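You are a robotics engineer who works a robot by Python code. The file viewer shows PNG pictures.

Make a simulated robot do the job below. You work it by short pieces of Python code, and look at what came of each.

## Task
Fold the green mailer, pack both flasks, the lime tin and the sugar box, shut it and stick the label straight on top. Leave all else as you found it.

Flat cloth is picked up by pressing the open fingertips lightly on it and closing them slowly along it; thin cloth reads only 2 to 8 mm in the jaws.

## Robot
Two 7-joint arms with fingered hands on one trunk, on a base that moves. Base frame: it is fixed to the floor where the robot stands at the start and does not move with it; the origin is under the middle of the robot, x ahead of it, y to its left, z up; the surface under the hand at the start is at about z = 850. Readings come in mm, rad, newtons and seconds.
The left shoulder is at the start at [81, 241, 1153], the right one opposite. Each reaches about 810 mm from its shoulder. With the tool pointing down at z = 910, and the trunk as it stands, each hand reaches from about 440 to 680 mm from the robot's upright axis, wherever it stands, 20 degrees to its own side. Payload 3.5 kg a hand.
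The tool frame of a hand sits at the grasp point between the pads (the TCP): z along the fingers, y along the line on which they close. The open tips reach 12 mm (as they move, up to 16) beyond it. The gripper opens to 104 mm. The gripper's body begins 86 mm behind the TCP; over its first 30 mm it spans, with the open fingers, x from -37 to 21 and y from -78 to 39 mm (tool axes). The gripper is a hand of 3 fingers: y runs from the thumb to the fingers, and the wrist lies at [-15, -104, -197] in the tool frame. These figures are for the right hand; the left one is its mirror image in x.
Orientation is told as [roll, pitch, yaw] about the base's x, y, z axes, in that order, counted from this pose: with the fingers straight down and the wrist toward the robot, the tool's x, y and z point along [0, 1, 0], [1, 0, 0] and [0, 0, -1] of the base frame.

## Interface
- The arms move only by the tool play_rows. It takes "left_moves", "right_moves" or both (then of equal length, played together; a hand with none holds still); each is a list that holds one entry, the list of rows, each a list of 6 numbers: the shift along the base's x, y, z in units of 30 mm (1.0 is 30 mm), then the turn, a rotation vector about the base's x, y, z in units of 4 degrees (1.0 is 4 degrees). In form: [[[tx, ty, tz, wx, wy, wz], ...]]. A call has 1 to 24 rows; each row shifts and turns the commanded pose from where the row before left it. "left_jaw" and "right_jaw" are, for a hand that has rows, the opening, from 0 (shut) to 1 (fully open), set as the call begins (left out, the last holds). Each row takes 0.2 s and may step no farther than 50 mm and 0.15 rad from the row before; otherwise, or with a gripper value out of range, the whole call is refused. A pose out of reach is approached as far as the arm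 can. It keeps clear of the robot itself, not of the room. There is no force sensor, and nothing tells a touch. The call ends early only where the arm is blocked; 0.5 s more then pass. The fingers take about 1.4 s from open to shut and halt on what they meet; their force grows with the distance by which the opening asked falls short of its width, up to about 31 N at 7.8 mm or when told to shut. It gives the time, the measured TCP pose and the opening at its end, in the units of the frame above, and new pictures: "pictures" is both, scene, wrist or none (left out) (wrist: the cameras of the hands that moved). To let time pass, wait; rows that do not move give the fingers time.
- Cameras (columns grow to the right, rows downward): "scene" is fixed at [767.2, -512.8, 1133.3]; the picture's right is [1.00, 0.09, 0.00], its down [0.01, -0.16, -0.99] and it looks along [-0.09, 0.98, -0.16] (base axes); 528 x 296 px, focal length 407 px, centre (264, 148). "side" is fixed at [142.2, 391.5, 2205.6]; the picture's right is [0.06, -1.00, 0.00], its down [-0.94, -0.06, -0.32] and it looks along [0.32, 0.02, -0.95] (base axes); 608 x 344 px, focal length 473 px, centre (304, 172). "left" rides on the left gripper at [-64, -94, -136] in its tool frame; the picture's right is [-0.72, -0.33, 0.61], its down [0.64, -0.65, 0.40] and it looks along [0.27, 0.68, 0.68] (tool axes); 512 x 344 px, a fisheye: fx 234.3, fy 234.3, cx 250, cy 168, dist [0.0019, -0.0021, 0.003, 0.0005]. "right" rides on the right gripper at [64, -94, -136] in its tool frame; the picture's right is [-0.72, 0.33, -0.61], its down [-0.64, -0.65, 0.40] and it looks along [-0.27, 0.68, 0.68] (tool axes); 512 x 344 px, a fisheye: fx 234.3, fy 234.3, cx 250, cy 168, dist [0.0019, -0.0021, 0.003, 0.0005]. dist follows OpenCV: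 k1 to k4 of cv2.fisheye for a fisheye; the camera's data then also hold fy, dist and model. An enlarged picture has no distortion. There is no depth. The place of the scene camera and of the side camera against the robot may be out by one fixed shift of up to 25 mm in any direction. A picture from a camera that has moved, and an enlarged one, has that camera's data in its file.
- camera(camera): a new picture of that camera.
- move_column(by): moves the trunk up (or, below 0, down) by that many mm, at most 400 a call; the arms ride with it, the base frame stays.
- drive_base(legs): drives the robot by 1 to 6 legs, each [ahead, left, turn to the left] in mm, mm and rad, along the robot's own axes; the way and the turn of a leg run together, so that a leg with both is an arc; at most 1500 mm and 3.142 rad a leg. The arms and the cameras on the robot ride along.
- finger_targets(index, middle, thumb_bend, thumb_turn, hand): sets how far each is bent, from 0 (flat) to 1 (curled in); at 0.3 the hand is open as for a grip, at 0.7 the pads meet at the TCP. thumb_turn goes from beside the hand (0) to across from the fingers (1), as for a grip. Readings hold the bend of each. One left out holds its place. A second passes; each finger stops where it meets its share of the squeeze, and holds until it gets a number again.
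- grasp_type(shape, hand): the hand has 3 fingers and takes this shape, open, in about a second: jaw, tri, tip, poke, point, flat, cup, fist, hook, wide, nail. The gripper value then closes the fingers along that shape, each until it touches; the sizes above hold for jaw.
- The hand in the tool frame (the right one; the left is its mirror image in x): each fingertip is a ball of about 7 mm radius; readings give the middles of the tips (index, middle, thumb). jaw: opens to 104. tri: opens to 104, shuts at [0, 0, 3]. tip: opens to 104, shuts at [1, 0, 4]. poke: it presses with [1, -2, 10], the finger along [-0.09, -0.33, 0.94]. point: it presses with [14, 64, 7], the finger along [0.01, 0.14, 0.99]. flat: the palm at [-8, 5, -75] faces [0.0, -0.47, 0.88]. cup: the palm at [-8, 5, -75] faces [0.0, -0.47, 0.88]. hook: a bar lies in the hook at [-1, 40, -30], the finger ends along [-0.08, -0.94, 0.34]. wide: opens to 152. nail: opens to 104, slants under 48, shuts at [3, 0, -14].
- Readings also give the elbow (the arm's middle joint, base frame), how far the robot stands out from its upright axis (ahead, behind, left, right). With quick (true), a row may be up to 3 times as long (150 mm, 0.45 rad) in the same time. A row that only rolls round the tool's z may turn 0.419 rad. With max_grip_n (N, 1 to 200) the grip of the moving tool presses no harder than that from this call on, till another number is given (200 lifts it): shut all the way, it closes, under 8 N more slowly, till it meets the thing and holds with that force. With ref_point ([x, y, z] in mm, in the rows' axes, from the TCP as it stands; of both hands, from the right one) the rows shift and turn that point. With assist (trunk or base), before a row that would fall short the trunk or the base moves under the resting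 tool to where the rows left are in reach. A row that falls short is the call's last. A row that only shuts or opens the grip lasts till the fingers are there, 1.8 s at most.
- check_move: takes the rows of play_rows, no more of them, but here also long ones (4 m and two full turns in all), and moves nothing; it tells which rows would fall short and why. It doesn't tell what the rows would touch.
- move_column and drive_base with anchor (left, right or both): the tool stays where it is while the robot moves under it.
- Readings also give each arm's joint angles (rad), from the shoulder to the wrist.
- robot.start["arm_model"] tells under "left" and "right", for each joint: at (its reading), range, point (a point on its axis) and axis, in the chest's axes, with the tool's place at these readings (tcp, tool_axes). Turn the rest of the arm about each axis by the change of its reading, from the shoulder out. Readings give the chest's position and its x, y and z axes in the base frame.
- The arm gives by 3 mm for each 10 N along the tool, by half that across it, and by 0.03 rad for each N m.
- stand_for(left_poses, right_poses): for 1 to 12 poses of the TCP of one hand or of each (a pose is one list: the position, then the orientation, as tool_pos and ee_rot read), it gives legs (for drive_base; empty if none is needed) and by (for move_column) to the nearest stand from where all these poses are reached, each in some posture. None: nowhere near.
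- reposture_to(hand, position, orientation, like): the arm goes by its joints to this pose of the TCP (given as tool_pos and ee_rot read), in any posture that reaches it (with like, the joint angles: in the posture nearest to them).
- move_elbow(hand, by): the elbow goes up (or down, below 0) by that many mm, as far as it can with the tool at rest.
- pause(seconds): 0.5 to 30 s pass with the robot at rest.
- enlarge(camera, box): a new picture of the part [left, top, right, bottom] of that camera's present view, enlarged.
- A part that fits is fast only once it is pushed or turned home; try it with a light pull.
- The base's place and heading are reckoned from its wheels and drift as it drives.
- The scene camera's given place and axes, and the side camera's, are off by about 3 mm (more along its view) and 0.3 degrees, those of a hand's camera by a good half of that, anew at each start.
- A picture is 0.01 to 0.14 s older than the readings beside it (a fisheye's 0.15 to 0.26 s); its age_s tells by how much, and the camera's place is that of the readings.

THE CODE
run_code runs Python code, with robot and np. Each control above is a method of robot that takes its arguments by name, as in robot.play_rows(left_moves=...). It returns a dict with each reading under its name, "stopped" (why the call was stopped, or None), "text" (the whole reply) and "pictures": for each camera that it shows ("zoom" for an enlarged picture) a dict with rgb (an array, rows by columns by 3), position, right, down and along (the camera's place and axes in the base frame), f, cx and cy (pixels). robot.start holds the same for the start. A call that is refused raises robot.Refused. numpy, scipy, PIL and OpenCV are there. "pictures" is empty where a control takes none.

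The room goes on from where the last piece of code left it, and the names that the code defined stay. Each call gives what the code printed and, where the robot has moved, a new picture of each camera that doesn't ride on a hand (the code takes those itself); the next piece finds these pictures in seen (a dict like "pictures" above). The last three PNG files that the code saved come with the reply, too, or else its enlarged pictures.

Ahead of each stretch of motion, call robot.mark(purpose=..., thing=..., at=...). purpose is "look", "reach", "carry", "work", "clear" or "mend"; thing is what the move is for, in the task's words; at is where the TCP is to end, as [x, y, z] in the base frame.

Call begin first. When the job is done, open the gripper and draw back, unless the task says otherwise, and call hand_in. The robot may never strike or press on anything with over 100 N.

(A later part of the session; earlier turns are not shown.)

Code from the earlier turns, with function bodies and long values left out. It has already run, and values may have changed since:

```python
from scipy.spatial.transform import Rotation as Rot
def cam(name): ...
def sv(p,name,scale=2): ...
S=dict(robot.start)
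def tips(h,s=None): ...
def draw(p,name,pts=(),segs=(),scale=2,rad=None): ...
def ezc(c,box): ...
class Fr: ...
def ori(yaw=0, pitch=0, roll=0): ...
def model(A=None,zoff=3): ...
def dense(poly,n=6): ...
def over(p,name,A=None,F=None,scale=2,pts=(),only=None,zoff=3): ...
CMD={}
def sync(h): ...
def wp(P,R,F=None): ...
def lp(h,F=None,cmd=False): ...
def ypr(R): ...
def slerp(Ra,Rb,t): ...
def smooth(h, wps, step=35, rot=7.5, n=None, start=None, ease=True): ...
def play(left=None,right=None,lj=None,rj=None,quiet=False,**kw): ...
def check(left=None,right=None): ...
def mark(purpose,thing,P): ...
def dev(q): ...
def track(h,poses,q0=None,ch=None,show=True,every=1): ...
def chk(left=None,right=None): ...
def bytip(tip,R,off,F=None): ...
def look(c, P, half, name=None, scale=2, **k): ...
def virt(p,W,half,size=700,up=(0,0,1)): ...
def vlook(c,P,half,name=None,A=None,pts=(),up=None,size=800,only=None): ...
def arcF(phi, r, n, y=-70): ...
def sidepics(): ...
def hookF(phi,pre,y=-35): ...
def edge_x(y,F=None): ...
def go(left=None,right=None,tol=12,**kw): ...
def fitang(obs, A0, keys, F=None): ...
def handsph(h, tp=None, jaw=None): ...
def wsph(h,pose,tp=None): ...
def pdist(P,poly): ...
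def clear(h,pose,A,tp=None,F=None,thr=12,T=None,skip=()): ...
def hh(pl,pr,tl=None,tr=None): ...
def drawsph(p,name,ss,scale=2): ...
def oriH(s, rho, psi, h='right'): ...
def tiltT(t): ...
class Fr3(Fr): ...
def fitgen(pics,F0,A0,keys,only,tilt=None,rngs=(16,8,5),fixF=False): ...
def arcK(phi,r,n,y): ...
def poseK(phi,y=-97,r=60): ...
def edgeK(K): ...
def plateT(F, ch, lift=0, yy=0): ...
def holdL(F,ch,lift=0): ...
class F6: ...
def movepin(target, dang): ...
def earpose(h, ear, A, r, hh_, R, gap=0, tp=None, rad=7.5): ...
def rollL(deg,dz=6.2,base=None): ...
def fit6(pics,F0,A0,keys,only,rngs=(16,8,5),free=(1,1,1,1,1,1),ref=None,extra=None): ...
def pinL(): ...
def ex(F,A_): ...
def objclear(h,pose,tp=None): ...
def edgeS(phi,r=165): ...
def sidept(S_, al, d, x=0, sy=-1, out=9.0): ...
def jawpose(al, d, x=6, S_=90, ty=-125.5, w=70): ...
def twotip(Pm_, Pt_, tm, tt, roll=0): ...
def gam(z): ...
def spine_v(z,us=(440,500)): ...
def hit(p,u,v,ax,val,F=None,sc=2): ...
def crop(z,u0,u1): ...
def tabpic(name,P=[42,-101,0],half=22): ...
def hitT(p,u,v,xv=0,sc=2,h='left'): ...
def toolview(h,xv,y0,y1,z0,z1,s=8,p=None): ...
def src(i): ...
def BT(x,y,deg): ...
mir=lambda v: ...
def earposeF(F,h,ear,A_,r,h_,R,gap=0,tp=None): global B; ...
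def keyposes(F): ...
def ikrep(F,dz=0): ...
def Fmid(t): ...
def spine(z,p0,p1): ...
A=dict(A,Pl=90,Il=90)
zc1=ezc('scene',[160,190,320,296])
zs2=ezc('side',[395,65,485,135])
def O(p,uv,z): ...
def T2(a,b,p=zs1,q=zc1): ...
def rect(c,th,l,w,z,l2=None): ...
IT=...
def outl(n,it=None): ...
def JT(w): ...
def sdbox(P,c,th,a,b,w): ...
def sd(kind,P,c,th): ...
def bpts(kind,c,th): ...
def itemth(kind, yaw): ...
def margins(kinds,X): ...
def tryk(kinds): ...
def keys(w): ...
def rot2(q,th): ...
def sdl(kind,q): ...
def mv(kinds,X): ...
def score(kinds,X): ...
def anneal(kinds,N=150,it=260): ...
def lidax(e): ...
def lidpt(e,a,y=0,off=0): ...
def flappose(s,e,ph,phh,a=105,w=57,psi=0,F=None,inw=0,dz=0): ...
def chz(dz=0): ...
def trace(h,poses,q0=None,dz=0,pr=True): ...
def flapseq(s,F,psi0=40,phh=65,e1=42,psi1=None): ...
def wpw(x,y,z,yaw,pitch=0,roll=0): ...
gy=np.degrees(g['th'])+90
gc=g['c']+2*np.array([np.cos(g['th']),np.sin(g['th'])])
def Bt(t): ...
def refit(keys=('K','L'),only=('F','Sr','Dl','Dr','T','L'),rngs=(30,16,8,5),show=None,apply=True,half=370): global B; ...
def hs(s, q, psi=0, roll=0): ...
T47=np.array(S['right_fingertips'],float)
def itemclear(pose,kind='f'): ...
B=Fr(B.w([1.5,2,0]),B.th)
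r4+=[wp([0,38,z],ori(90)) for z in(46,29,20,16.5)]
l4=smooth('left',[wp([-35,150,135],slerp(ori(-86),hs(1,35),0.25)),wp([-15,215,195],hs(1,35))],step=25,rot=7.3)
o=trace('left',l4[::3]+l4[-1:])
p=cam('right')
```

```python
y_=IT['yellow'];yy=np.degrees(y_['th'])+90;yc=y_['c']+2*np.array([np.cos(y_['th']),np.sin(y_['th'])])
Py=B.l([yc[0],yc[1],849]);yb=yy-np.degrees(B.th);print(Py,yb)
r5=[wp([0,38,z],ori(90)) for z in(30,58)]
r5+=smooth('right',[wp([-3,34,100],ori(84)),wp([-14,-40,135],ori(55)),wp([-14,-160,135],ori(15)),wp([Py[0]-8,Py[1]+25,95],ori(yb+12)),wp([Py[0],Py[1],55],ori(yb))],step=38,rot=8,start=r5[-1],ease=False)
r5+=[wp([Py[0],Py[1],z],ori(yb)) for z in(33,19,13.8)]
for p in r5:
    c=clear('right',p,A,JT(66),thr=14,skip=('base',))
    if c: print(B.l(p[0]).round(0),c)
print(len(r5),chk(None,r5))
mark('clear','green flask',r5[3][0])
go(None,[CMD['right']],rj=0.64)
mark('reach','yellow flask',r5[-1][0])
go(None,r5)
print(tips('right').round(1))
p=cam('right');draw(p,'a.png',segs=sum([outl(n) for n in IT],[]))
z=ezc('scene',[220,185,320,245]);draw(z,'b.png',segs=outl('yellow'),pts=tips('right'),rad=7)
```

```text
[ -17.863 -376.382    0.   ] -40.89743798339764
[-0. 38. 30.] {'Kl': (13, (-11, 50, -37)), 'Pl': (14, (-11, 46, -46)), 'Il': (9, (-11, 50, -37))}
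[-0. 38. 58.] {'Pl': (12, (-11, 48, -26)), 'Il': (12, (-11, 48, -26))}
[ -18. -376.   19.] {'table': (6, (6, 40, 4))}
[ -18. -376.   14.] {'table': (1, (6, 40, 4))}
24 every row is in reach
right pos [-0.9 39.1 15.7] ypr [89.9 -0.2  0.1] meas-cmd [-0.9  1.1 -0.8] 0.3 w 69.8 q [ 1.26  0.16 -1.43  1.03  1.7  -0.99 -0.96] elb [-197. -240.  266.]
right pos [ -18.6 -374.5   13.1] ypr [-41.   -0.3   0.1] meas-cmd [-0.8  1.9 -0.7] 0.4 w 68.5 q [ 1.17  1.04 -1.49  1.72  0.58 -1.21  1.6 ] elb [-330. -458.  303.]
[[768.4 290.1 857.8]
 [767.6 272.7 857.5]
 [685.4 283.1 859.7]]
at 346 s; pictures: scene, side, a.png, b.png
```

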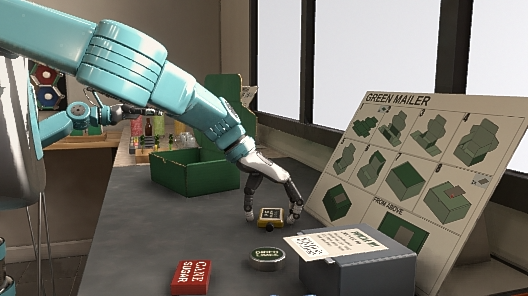

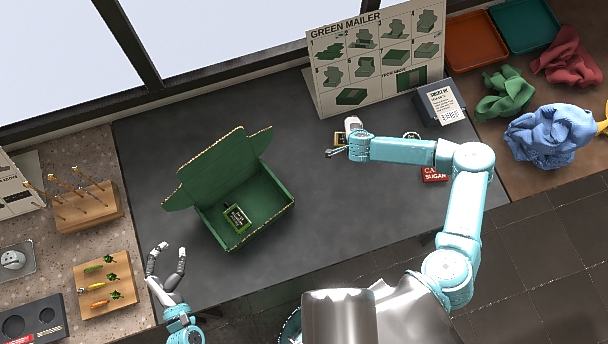

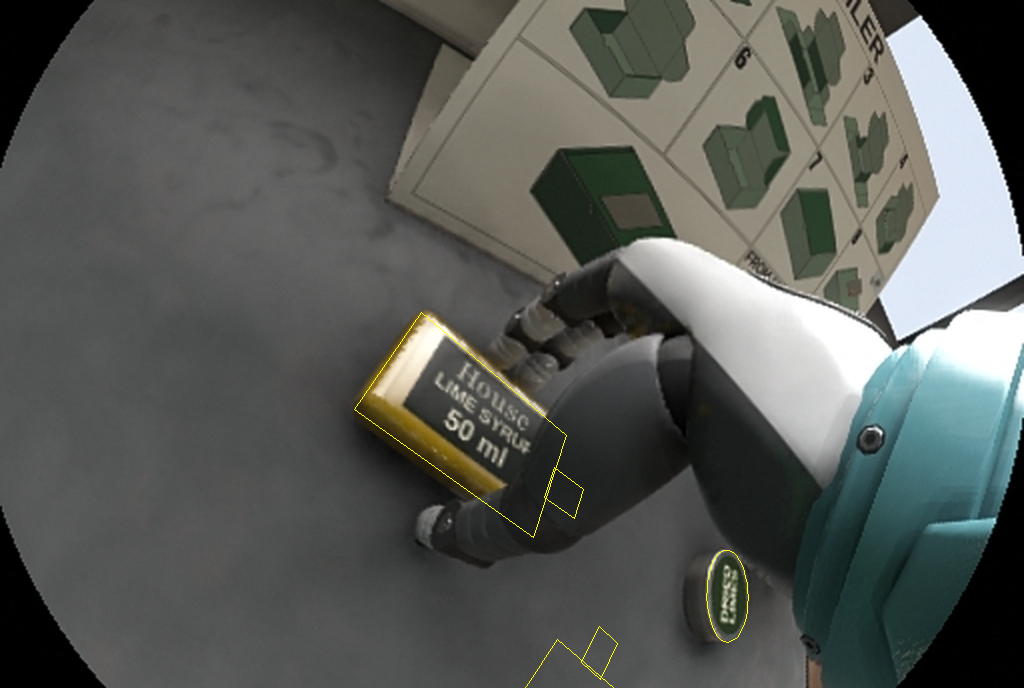

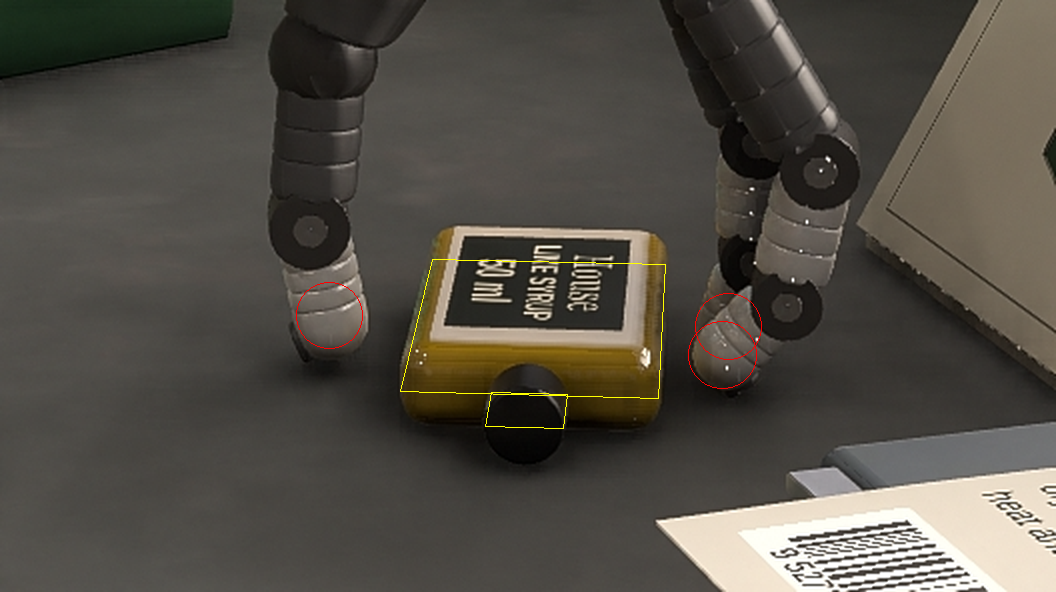

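```python
go(None,[CMD['right']],rj=0,max_grip_n=15)
ps=refit(keys=('L',),rngs=(10,6,4))
gi=dict(IT['green']);gi.update(c=B.w([-3,39,0])[:2],th=B.th,z=852)
z=look('side',[0,0,20],260);draw(z,'a.png',segs=outl('green',gi)+[B.w(dense(model(A)[k])) for k in('F','Pl','Pr','K')])
over(ps[1],'b.png',A)
```

```text
right pos [ -19.  -374.8   13.3] ypr [-41.   -0.3   0.1] meas-cmd [-1.1  1.5 -0.5] 0.4 w 45.0 q [ 1.17  1.04 -1.49  1.73  0.58 -1.21  1.6 ] elb [-330. -460.  304.]
pos [-1.4 -2.5  0. ] rot xyz [ 0.    0.   -0.02] {'L': 1.5} n [126, 62, 54] med 0.52
at 347 s; pictures: scene, side, a.png, b.png
```

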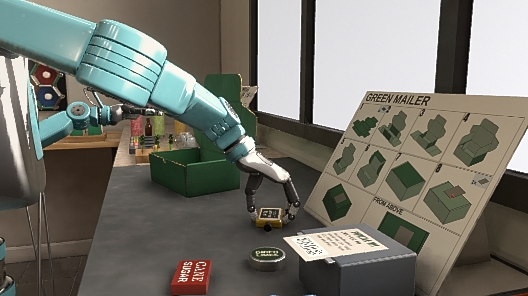

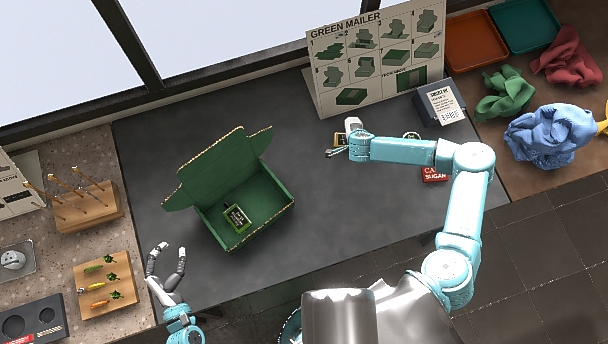

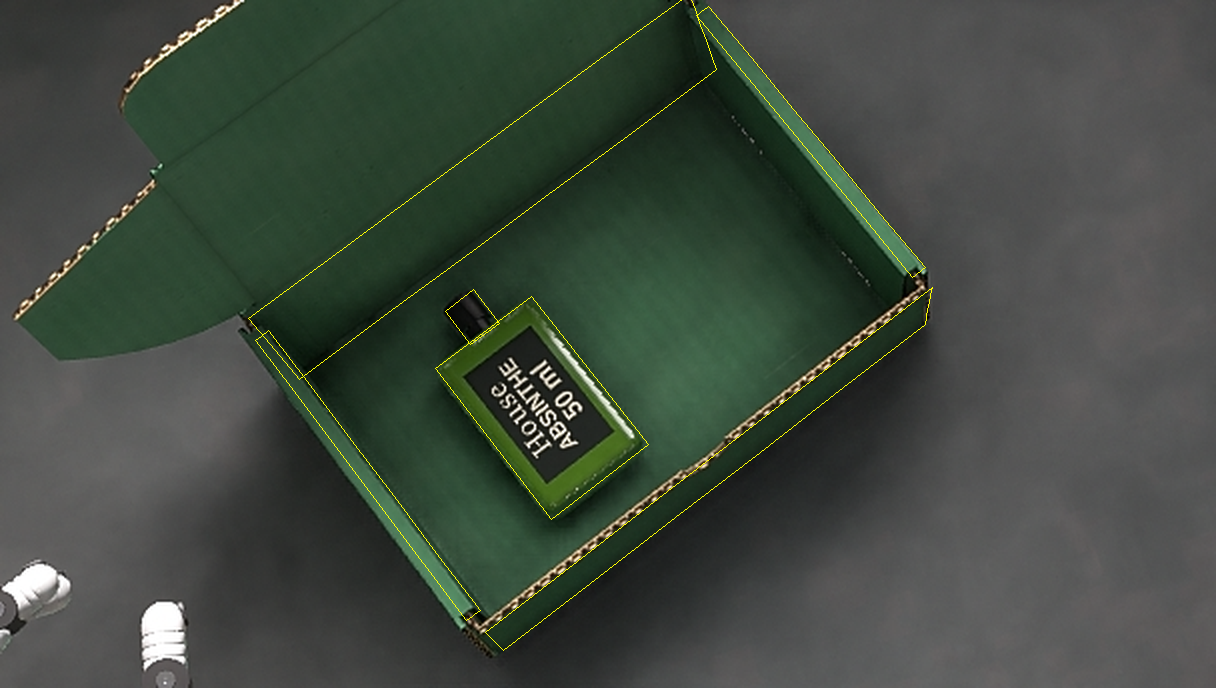

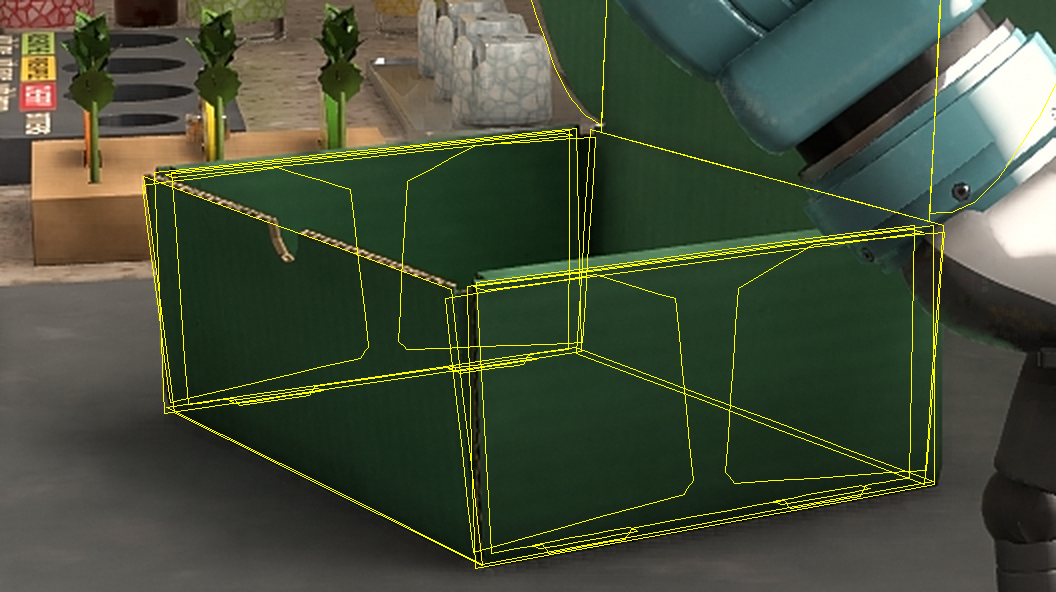

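```python
B=Fr(B.w([1.5,2.5,0]),B.th)
Py=lp('right',cmd=True)[0];yb=ypr(lp('right',cmd=True)[1])[0]
r6=smooth('right',[wp([Py[0]-3,Py[1]+4,48],ori(yb+5)),wp([-28,-270,115],ori(5)),wp([-20,-130,132],ori(52)),wp([-3,-56,112],ori(82)),wp([0,-50,72],ori(90))],step=36,rot=8,ease=False)
r6+=[wp([0,-50,z],ori(90)) for z in(46,29,20,16.6)]
for p in r6:
    c=clear('right',p,A,T47,thr=14,skip=('base',));d=itemclear(p)
    if c or d: print(B.l(p[0]).round(0),c,d)
print(len(r6))
mark('carry','yellow flask',r6[-1][0])
go(None,r6)
p=cam('right');sv(p,'a.png')
z=look('side',[0,0,40],260,'b.png')
```

```text
[ -0. -50.  72.] {'Pr': (12, (0, -35, -14)), 'Ir': (12, (0, -35, -14))} {}
[ -0. -50.  46.] {'Fr': (13, (1, -39, -32)), 'Sr': (11, (1, -41, -41)), 'Pr': (5, (1, -41, -41)), 'Ir': (5, (1, -41, -41))} {'K': 14}
[ -0. -50.  29.] {'Fr': (9, (2, -43, -50)), 'Kr': (11, (2, -43, -50)), 'Sr': (8, (2, -43, -50)), 'Pr': (2, (2, -43, -50)), 'Ir': (2, (2, -43, -50))} {'K': 12}
[ -0. -50.  20.] {'Fr': (7, (2, -43, -50)), 'Kr': (9, (2, -43, -50)), 'Sr': (8, (2, -43, -50)), 'Pr': (4, (2, -41, -59)), 'Ir': (2, (2, -43, -50)), 'table': (7, (0, -32, 3))} {'K': 11}
[ -0. -50.  17.] {'Fr': (7, (2, -43, -50)), 'Kr': (9, (2, -43, -50)), 'Sr': (8, (2, -43, -50)), 'Pr': (4, (2, -41, -59)), 'Ir': (2, (2, -43, -50)), 'table': (4, (0, -32, 3))} {'K': 11}
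23
right pos [ -0.1 -50.3  16.6] ypr [89.9 -0.3 -0.2] meas-cmd [-0.1 -0.3  0. ] 0.4 w 45.3 q [ 1.27  0.39 -1.44  1.16  1.8  -1.02 -1.08] elb [-209. -311.  273.]
at 352 s; pictures: scene, side, a.png, b.png
```

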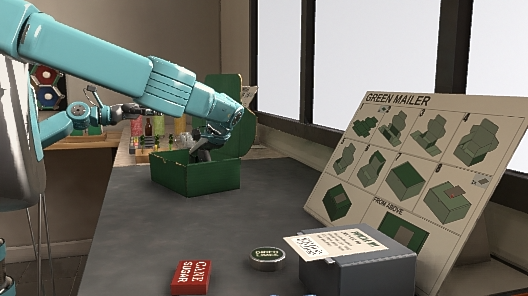

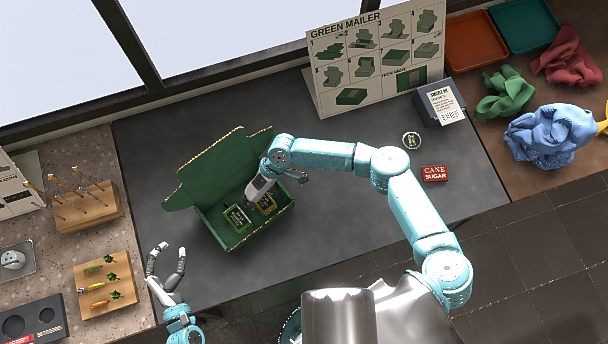

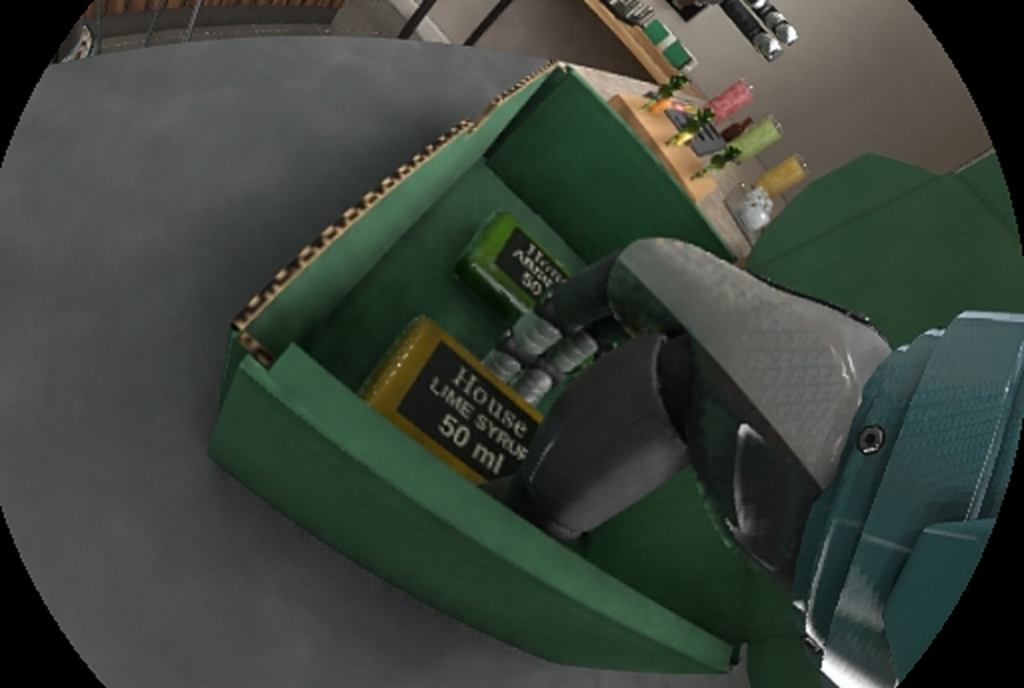

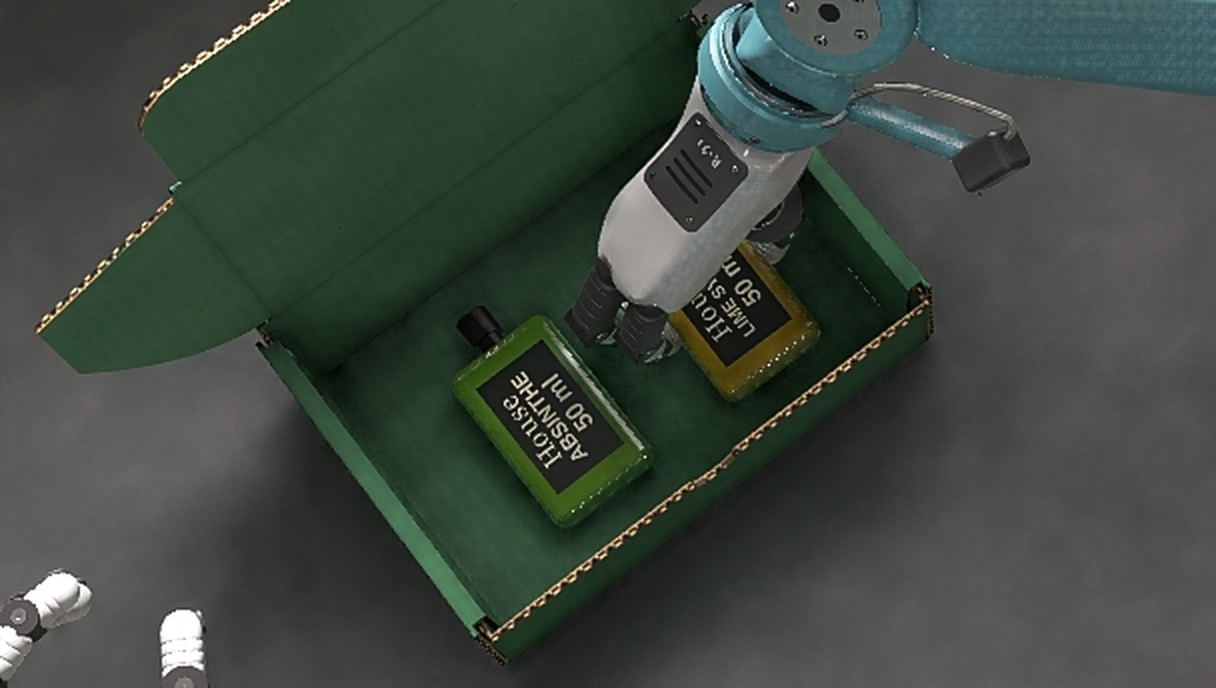

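```python
zc2=ezc('scene',[270,205,430,296]);sv(zc2,'a.png');zs3=ezc('side',[395,65,485,135]);sv(zs3,'b.png')
print(T2((630,597),(768,266),zs2,zc1),T2((858,520),(893,398),zs2,zc1))
```

```text
(array([764.2,  11.2, 925.2]), [0.3, 0.3]) (array([793.9, -59. , 924.8]), [0.0, 0.0])
at 352 s; pictures: a.png, b.png
```

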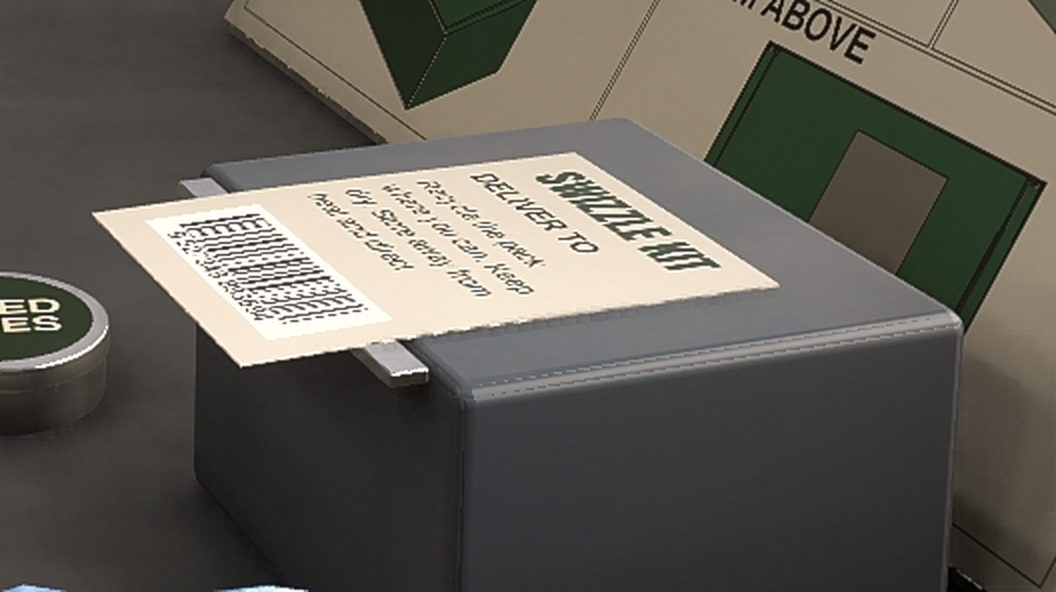

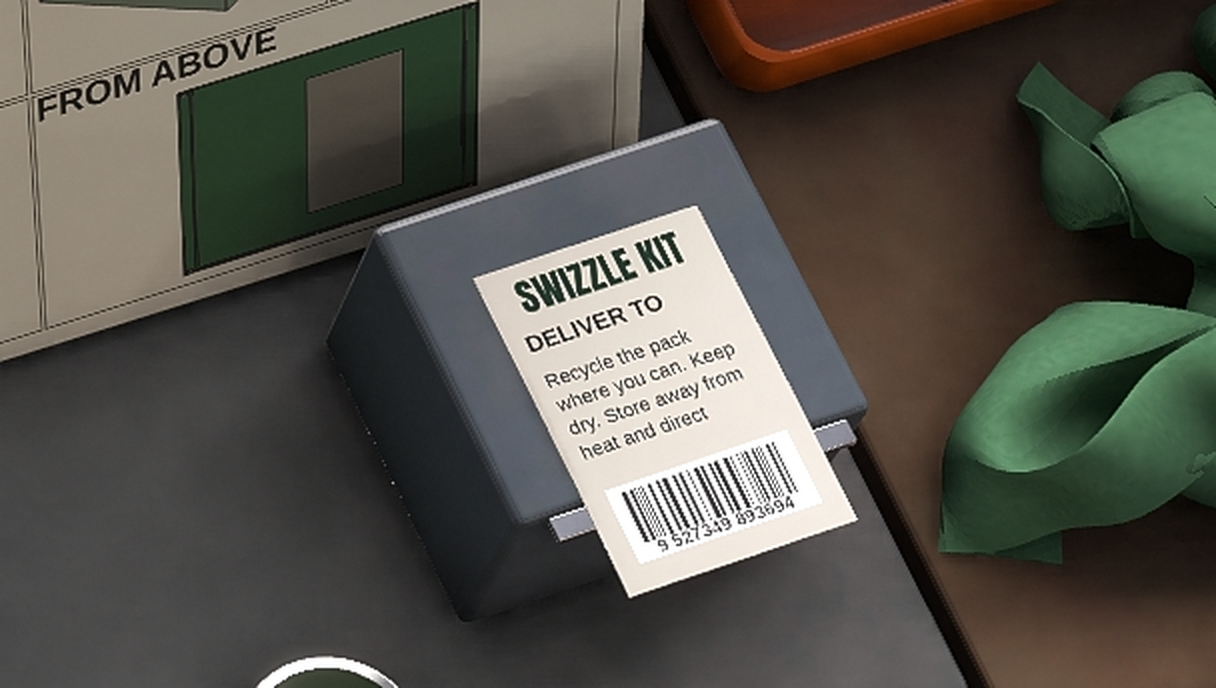

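```python
LB=np.array([T2(a,b,zs3,zc2)[0] for a,b in [((630,597),(92,213)),((858,520),(240,367)),((697,206),(779,287)),((473,277),(576,152))]])
print(LB,[np.linalg.norm(LB[i]-LB[(i+1)%4]).round(1) for i in range(4)])
print('disp',[T2(a,b,zs3,zc2) for a,b in [((517,521),(208,167)),((867,408),(468,397)),((717,121),(962,318)),((377,231),(620,118))]])
print('bar',[T2(a,b,zs3,zc2) for a,b in [((558,537),(178,182)),((857,440),(392,376))]])
tc=IT['tin']['c'];Pt=B.l([tc[0],tc[1],849]);tb=70-np.degrees(B.th);print(Pt,tb)
r7=[wp([0,-49,30],ori(90)),wp([0,-47,58],ori(90))]
r7+=smooth('right',[wp([-3,-52,102],ori(86)),wp([-35,-170,132],ori(66)),wp([Pt[0]+20,Pt[1]+130,125],ori(tb+14)),wp([Pt[0],Pt[1]+15,85],ori(tb+2)),wp([Pt[0],Pt[1],55],ori(tb))],step=40,rot=8,start=r7[-1],ease=False)
r7+=[wp([Pt[0],Pt[1],z],ori(tb)) for z in(33,19,13.8)]
def labclear(h,pose,tp):
    s=wsph(h,pose,tp);return round(float((pdist(s[:,:3],LB)-s[:,3]).min()))
for p in r7:
    c=clear('right',p,A,JT(60),thr=10,skip=('base',));d=labclear('right',p,JT(76))
    if c or d<50: print(B.l(p[0]).round(0),c,d)
print(len(r7),chk(None,r7))
mark('clear','yellow flask',r7[3][0])
go(None,[CMD['right']],rj=0.54)
go(None,r7[:6])
mark('reach','lime tin',r7[-1][0])
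go(None,r7[6:],rj=0.72)
print(tips('right').round(1))
p=cam('right');draw(p,'a.png',segs=outl('tin'))
z=ezc('scene',[215,215,325,280]);draw(z,'b.png',segs=outl('tin'),pts=tips('right'),rad=7)
```

```text
[[764.2  11.2 925.1]
 [794.2 -59.1 924.6]
 [899.1 -14.4 925.2]
 [869.7  55.9 925.7]] [np.float64(76.4), np.float64(114.0), np.float64(76.2), np.float64(114.6)]
disp [(array([788.3,  44.1, 923.6]), [0.3, 0.3]), (array([834. , -64.5, 922.9]), [0.9, 0.9]), (array([931.1, -22.6, 923.5]), [0.8, 0.8]), (array([884.3,  84.9, 924. ]), [0.3, 0.3])]
bar [(array([782.5,  32.1, 924.8]), [0.3, 0.3]), (array([821.3, -60.2, 924.6]), [0.3, 0.3])]
[-141.936 -524.97     0.   ] 27.81852825055777
[ -0. -49.  30.] {'Fr': (8, (1, -44, -42)), 'Kr': (9, (1, -44, -42)), 'Sr': (7, (2, -45, -51)), 'Pr': (0, (2, -45, -51)), 'Ir': (0, (2, -45, -51))} 453
[  0. -47.  58.] {'Pr': (8, (1, -43, -33)), 'Ir': (8, (1, -43, -33))} 464
[-142. -525.   55.] {} 45
[-142. -525.   33.] {} 44
[-142. -525.   19.] {'table': (6, (6, 37, 4))} 44
[-142. -525.   14.] {'table': (1, (6, 37, 4))} 44
21 every row is in reach
right pos [ -0.1 -50.2  16.6] ypr [89.9 -0.3 -0.2] meas-cmd [-0.1 -0.2  0. ] 0.4 w 57.0 q [ 1.27  0.39 -1.44  1.16  1.8  -1.02 -1.08] elb [-209. -311.  273.]
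right pos [ -24.7 -135.6  130. ] ypr [70.6 -0.2 -0.2] meas-cmd [ 1.6  4.4 -0.3] 0.3 w 56.2 q [ 1.44  0.82 -1.44  1.68  1.72 -0.98 -0.54] elb [-260. -419.  334.]
right pos [-142.6 -524.8   14.3] ypr [27.8 -0.2  0. ] meas-cmd [-0.6  0.2  0.5] 0.2 w 75.9 q [ 1.06  1.51 -1.53  1.37  2.4  -0.62 -1.24] elb [-449. -505.  361.]
[[745.5 132.2 859.2]
 [762.2 126.5 859.1]
 [720.9  44.9 860.4]]
at 359 s; pictures: scene, side, a.png, b.png
```

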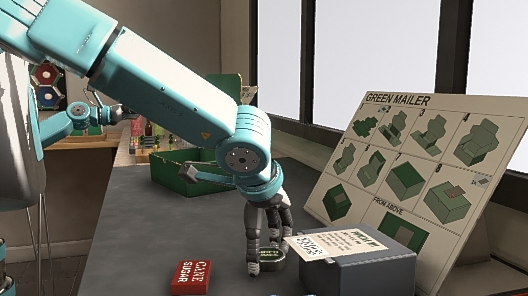

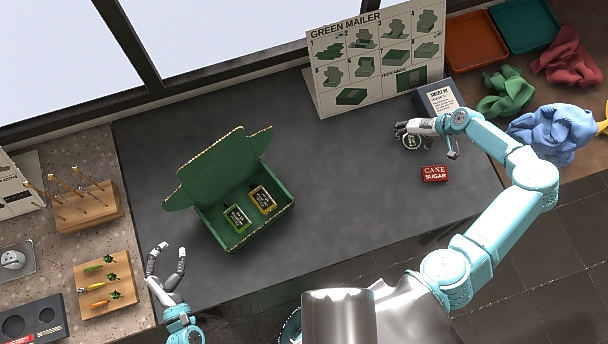

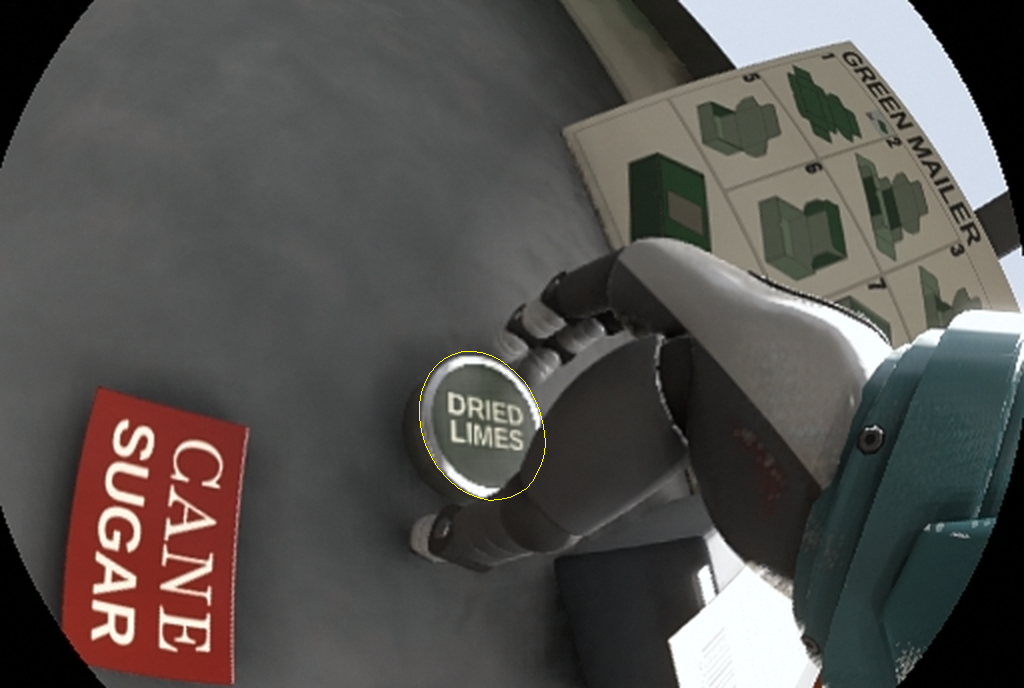

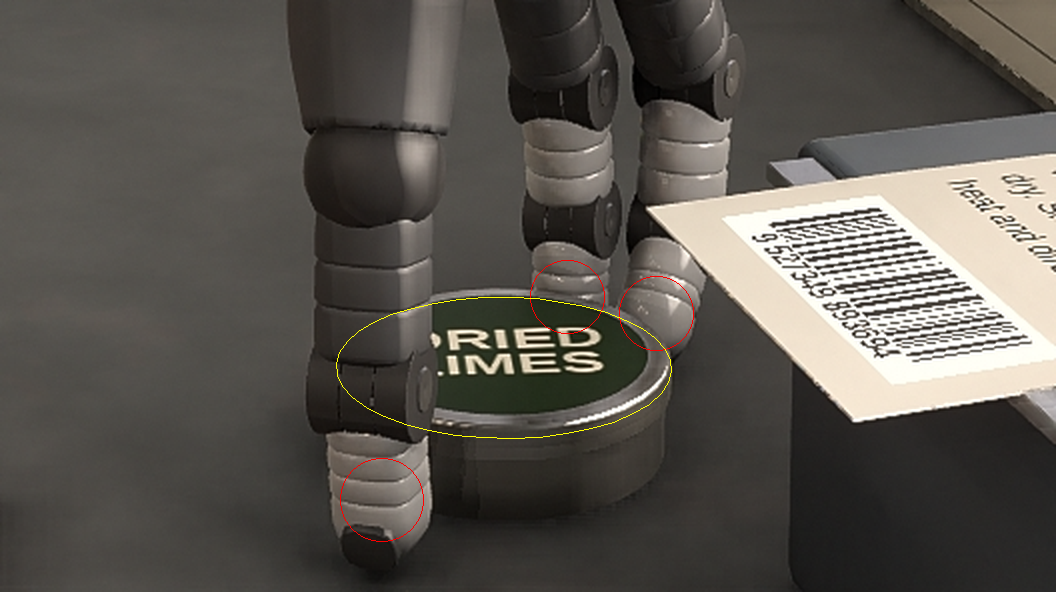

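```python
go(None,[CMD['right']],rj=0,max_grip_n=15);print(np.round(S['right_fingertips'],1))
gi=dict(IT['green']);gi.update(c=B.w([-4.5,36.5,0])[:2],th=B.th,z=852)
yi=dict(IT['yellow']);yi.update(c=B.w([-3,-50,0])[:2],th=B.th,z=852)
z=look('side',[0,0,20],260);draw(z,'a.png',segs=outl('green',gi)+outl('yellow',yi)+[B.w(dense(model(A)[k])) for k in('F','Pl','Pr','K')])
```

```text
right pos [-142.4 -524.6   14.6] ypr [27.8 -0.2  0. ] meas-cmd [-0.5  0.3  0.8] 0.2 w 51.2 q [ 1.06  1.51 -1.53  1.37  2.39 -0.62 -1.24] elb [-451. -505.  361.]
[[  5.5  31.9   4. ]
 [-10.3  31.2   4.6]
 [  0.6 -35.3   2.7]]
at 360 s; pictures: scene, side, a.png
```

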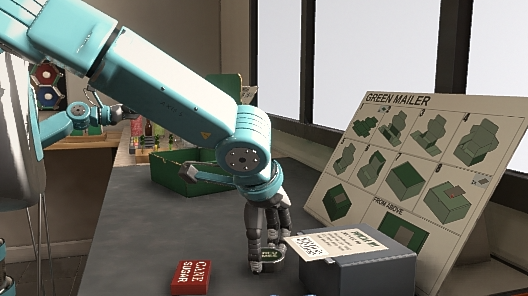

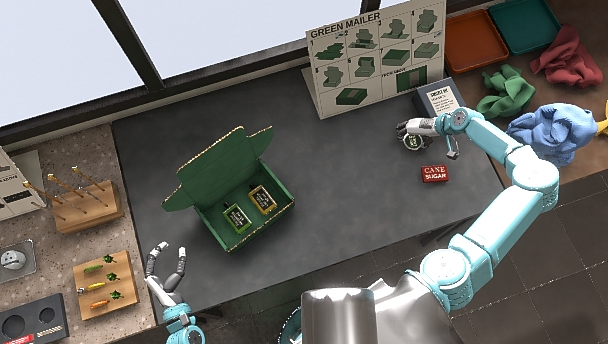

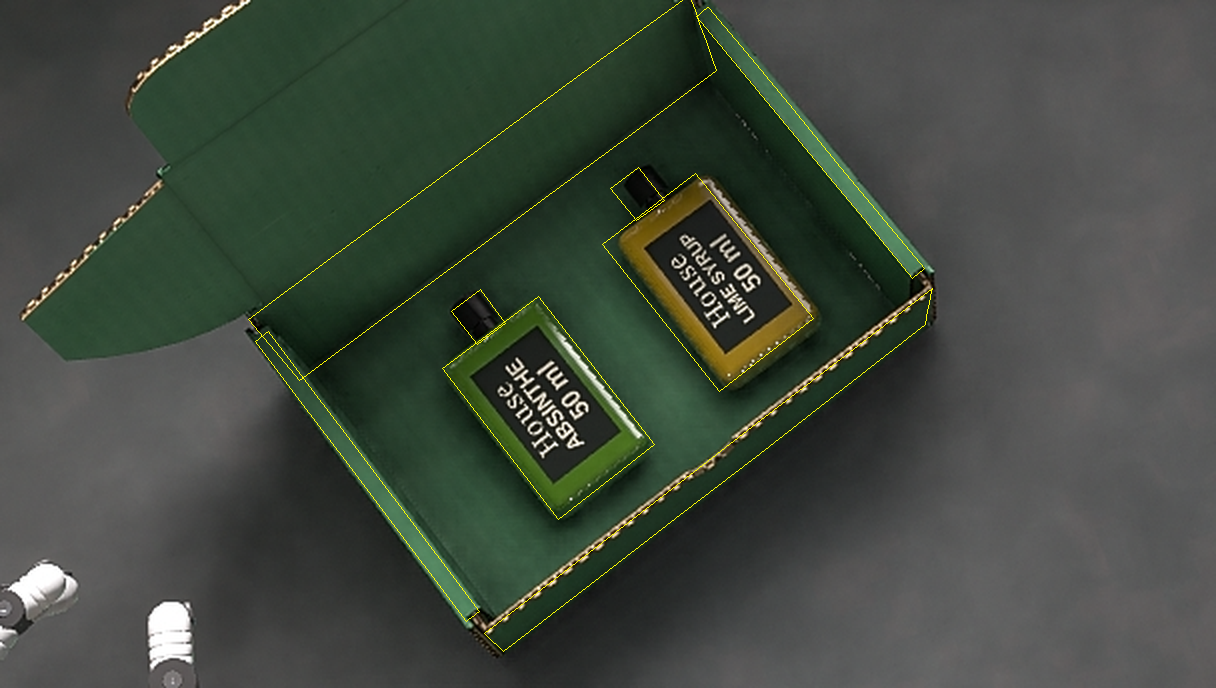

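```python
T51=np.array(S['right_fingertips'],float)
Pt=lp('right',cmd=True)[0]
r8=smooth('right',[wp([Pt[0],Pt[1]+4,52],ori(tb)),wp([Pt[0]+25,Pt[1]+110,112],ori(tb+4)),wp([-35,-175,132],ori(41)),wp([-8,-62,116],ori(45)),wp([-5,-51,78],ori(45))],step=38,rot=8,ease=False)
r8+=[wp([-5,-51,z],ori(45)) for z in(56,42,36)]
for p in r8:
    c=clear('right',p,A,JT(66),thr=14,skip=('base',));d=itemclear(p,'t');e=labclear('right',p,T51)
    if c or d or e<44: print(B.l(p[0]).round(0),c,d,e)
print(len(r8))
mark('carry','lime tin',r8[-1][0])
go(None,r8)
p=cam('right');sv(p,'a.png')
z=look('side',[0,0,40],260,'b.png')
```

```text
[ -5. -51.  78.] {} {'Ir': 10} 462
[ -5. -51.  56.] {} {'Ir': 10} 454
[ -5. -51.  42.] {'Pr': (14, (1, -45, -42)), 'Ir': (14, (1, -45, -42))} {'Ir': 10} 450
[ -5. -51.  36.] {'Pr': (13, (2, -46, -51)), 'Ir': (13, (2, -46, -51))} {'Ir': 10} 448
20
right pos [ -6.2 -51.5  36.1] ypr [45.3 -0.   0. ] meas-cmd [-1.2 -0.5  0.1] 0.3 w 48.9 q [ 1.23  0.56 -1.45  1.65  1.   -0.85  0.3 ] elb [-236. -355.  272.]
at 364 s; pictures: scene, side, a.png, b.png
```

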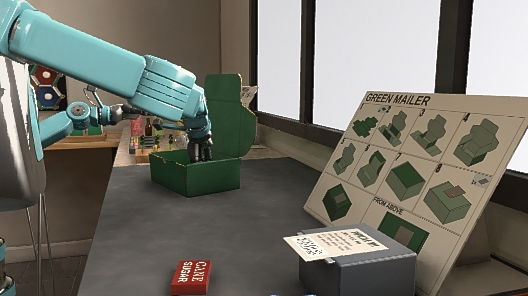

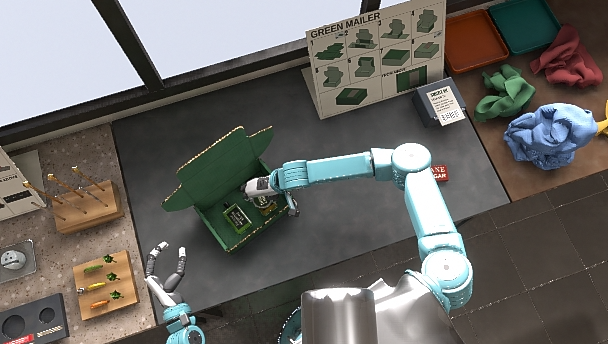

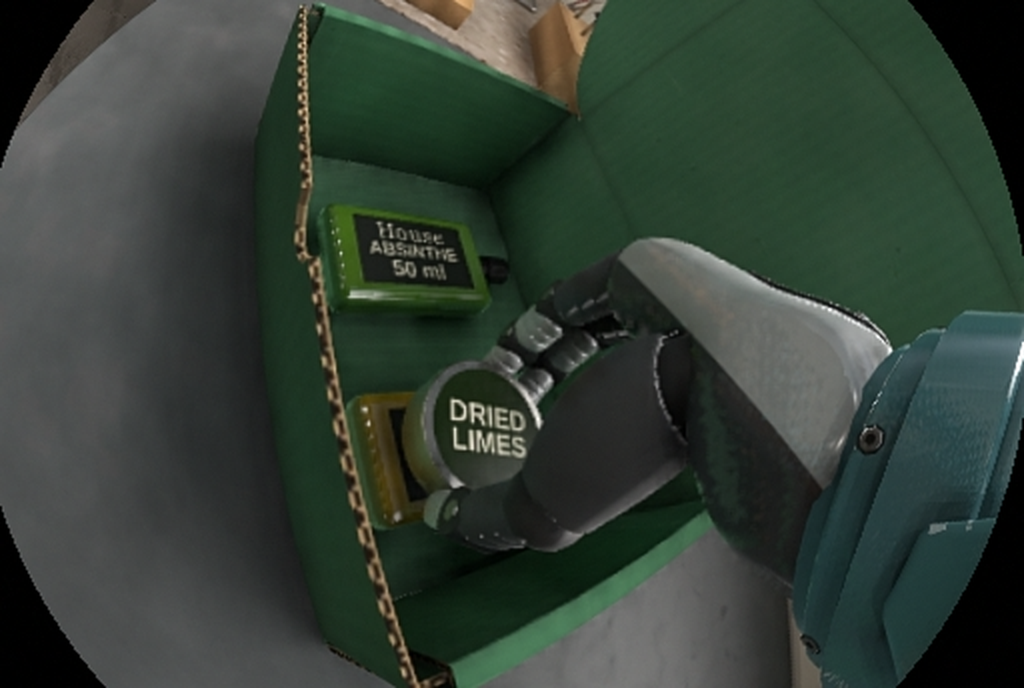

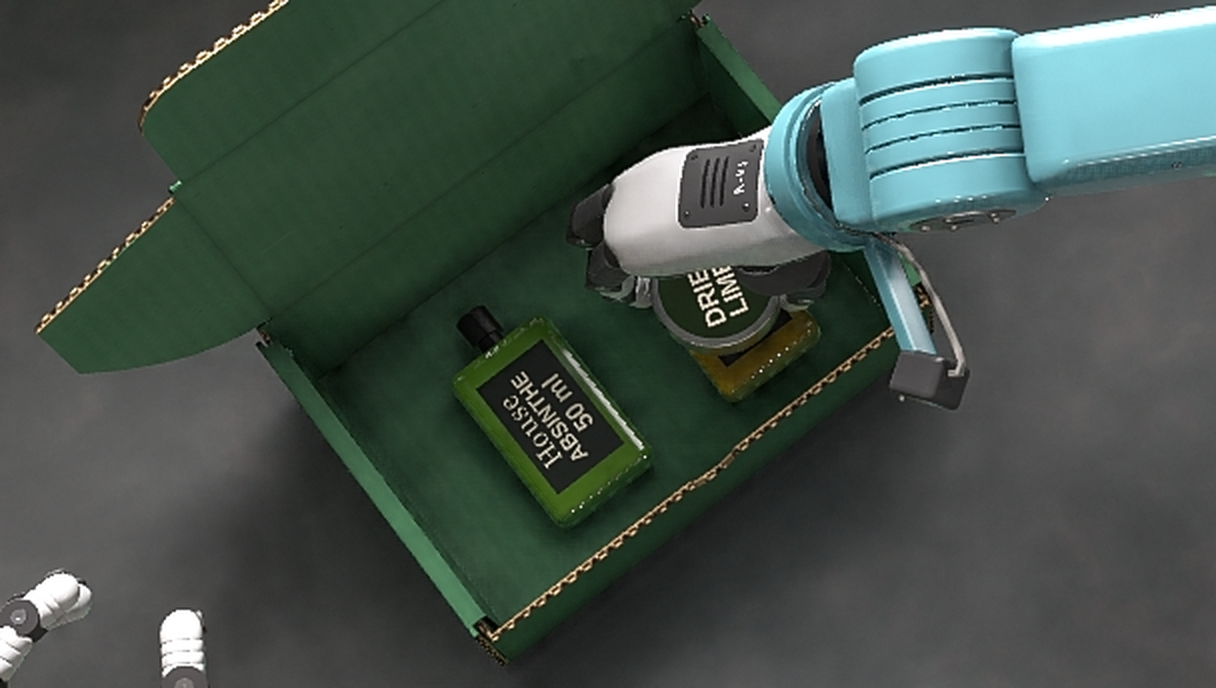

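```python
s_=IT['sugar'];Ps=B.l([s_['c'][0],s_['c'][1],849]);sb=np.degrees(s_['th']-B.th)+90;print(Ps,sb)
r9=[wp([-5,-51,52],ori(45))]
r9+=smooth('right',[wp([-7,-54,100],ori(43)),wp([-65,-175,132],ori(22)),wp([Ps[0]+45,Ps[1]+110,112],ori(sb+16)),wp([Ps[0]+4,Ps[1]+12,76],ori(sb+2)),wp([Ps[0],Ps[1],52],ori(sb))],step=40,rot=8,start=r9[-1],ease=False)
r9+=[wp([Ps[0],Ps[1],z],ori(sb)) for z in(31,18,13.3)]
for p in r9:
    c=clear('right',p,A,JT(68),thr=12,skip=('base',));d=labclear('right',p,JT(68))
    if c or d<50: print(B.l(p[0]).round(0),c,d)
print(len(r9),chk(None,r9))
mark('clear','lime tin',r9[2][0])
go(None,[CMD['right']],rj=0.63)
mark('reach','sugar box',r9[-1][0])
go(None,r9)
print(tips('right').round(1))
p=cam('right');draw(p,'a.png',segs=outl('sugar'))
z=ezc('scene',[135,225,260,296]);draw(z,'b.png',segs=outl('sugar'),pts=tips('right'),rad=7)
z=look('side',[0,0,40],260,'c.png')
```

```text
[-263.799 -507.253    0.   ] -34.68147174944221
[-264. -507.   18.] {'table': (5, (6, 41, 4))} 70
[-264. -507.   13.] {'table': (0, (6, 41, 4))} 71
21 every row is in reach
right pos [ -6.2 -51.5  36.6] ypr [45.2 -0.   0. ] meas-cmd [-1.2 -0.5  0.6] 0.2 w 66.4 q [ 1.23  0.57 -1.45  1.65  1.   -0.85  0.3 ] elb [-235. -354.  271.]
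right pos [-263.6 -506.5   13.7] ypr [-34.4  -0.3  -0.1] meas-cmd [0.2 0.8 0.4] 0.4 w 65.9 q [ 1.18  1.88 -1.91  2.13  0.25 -0.62  1.66] elb [-551. -491.  409.]
[[672.2  32.8 858.3]
 [674.4  15.6 858. ]
 [593.7  15.8 859.5]]
at 370 s; pictures: scene, side, a.png, b.png, c.png
```

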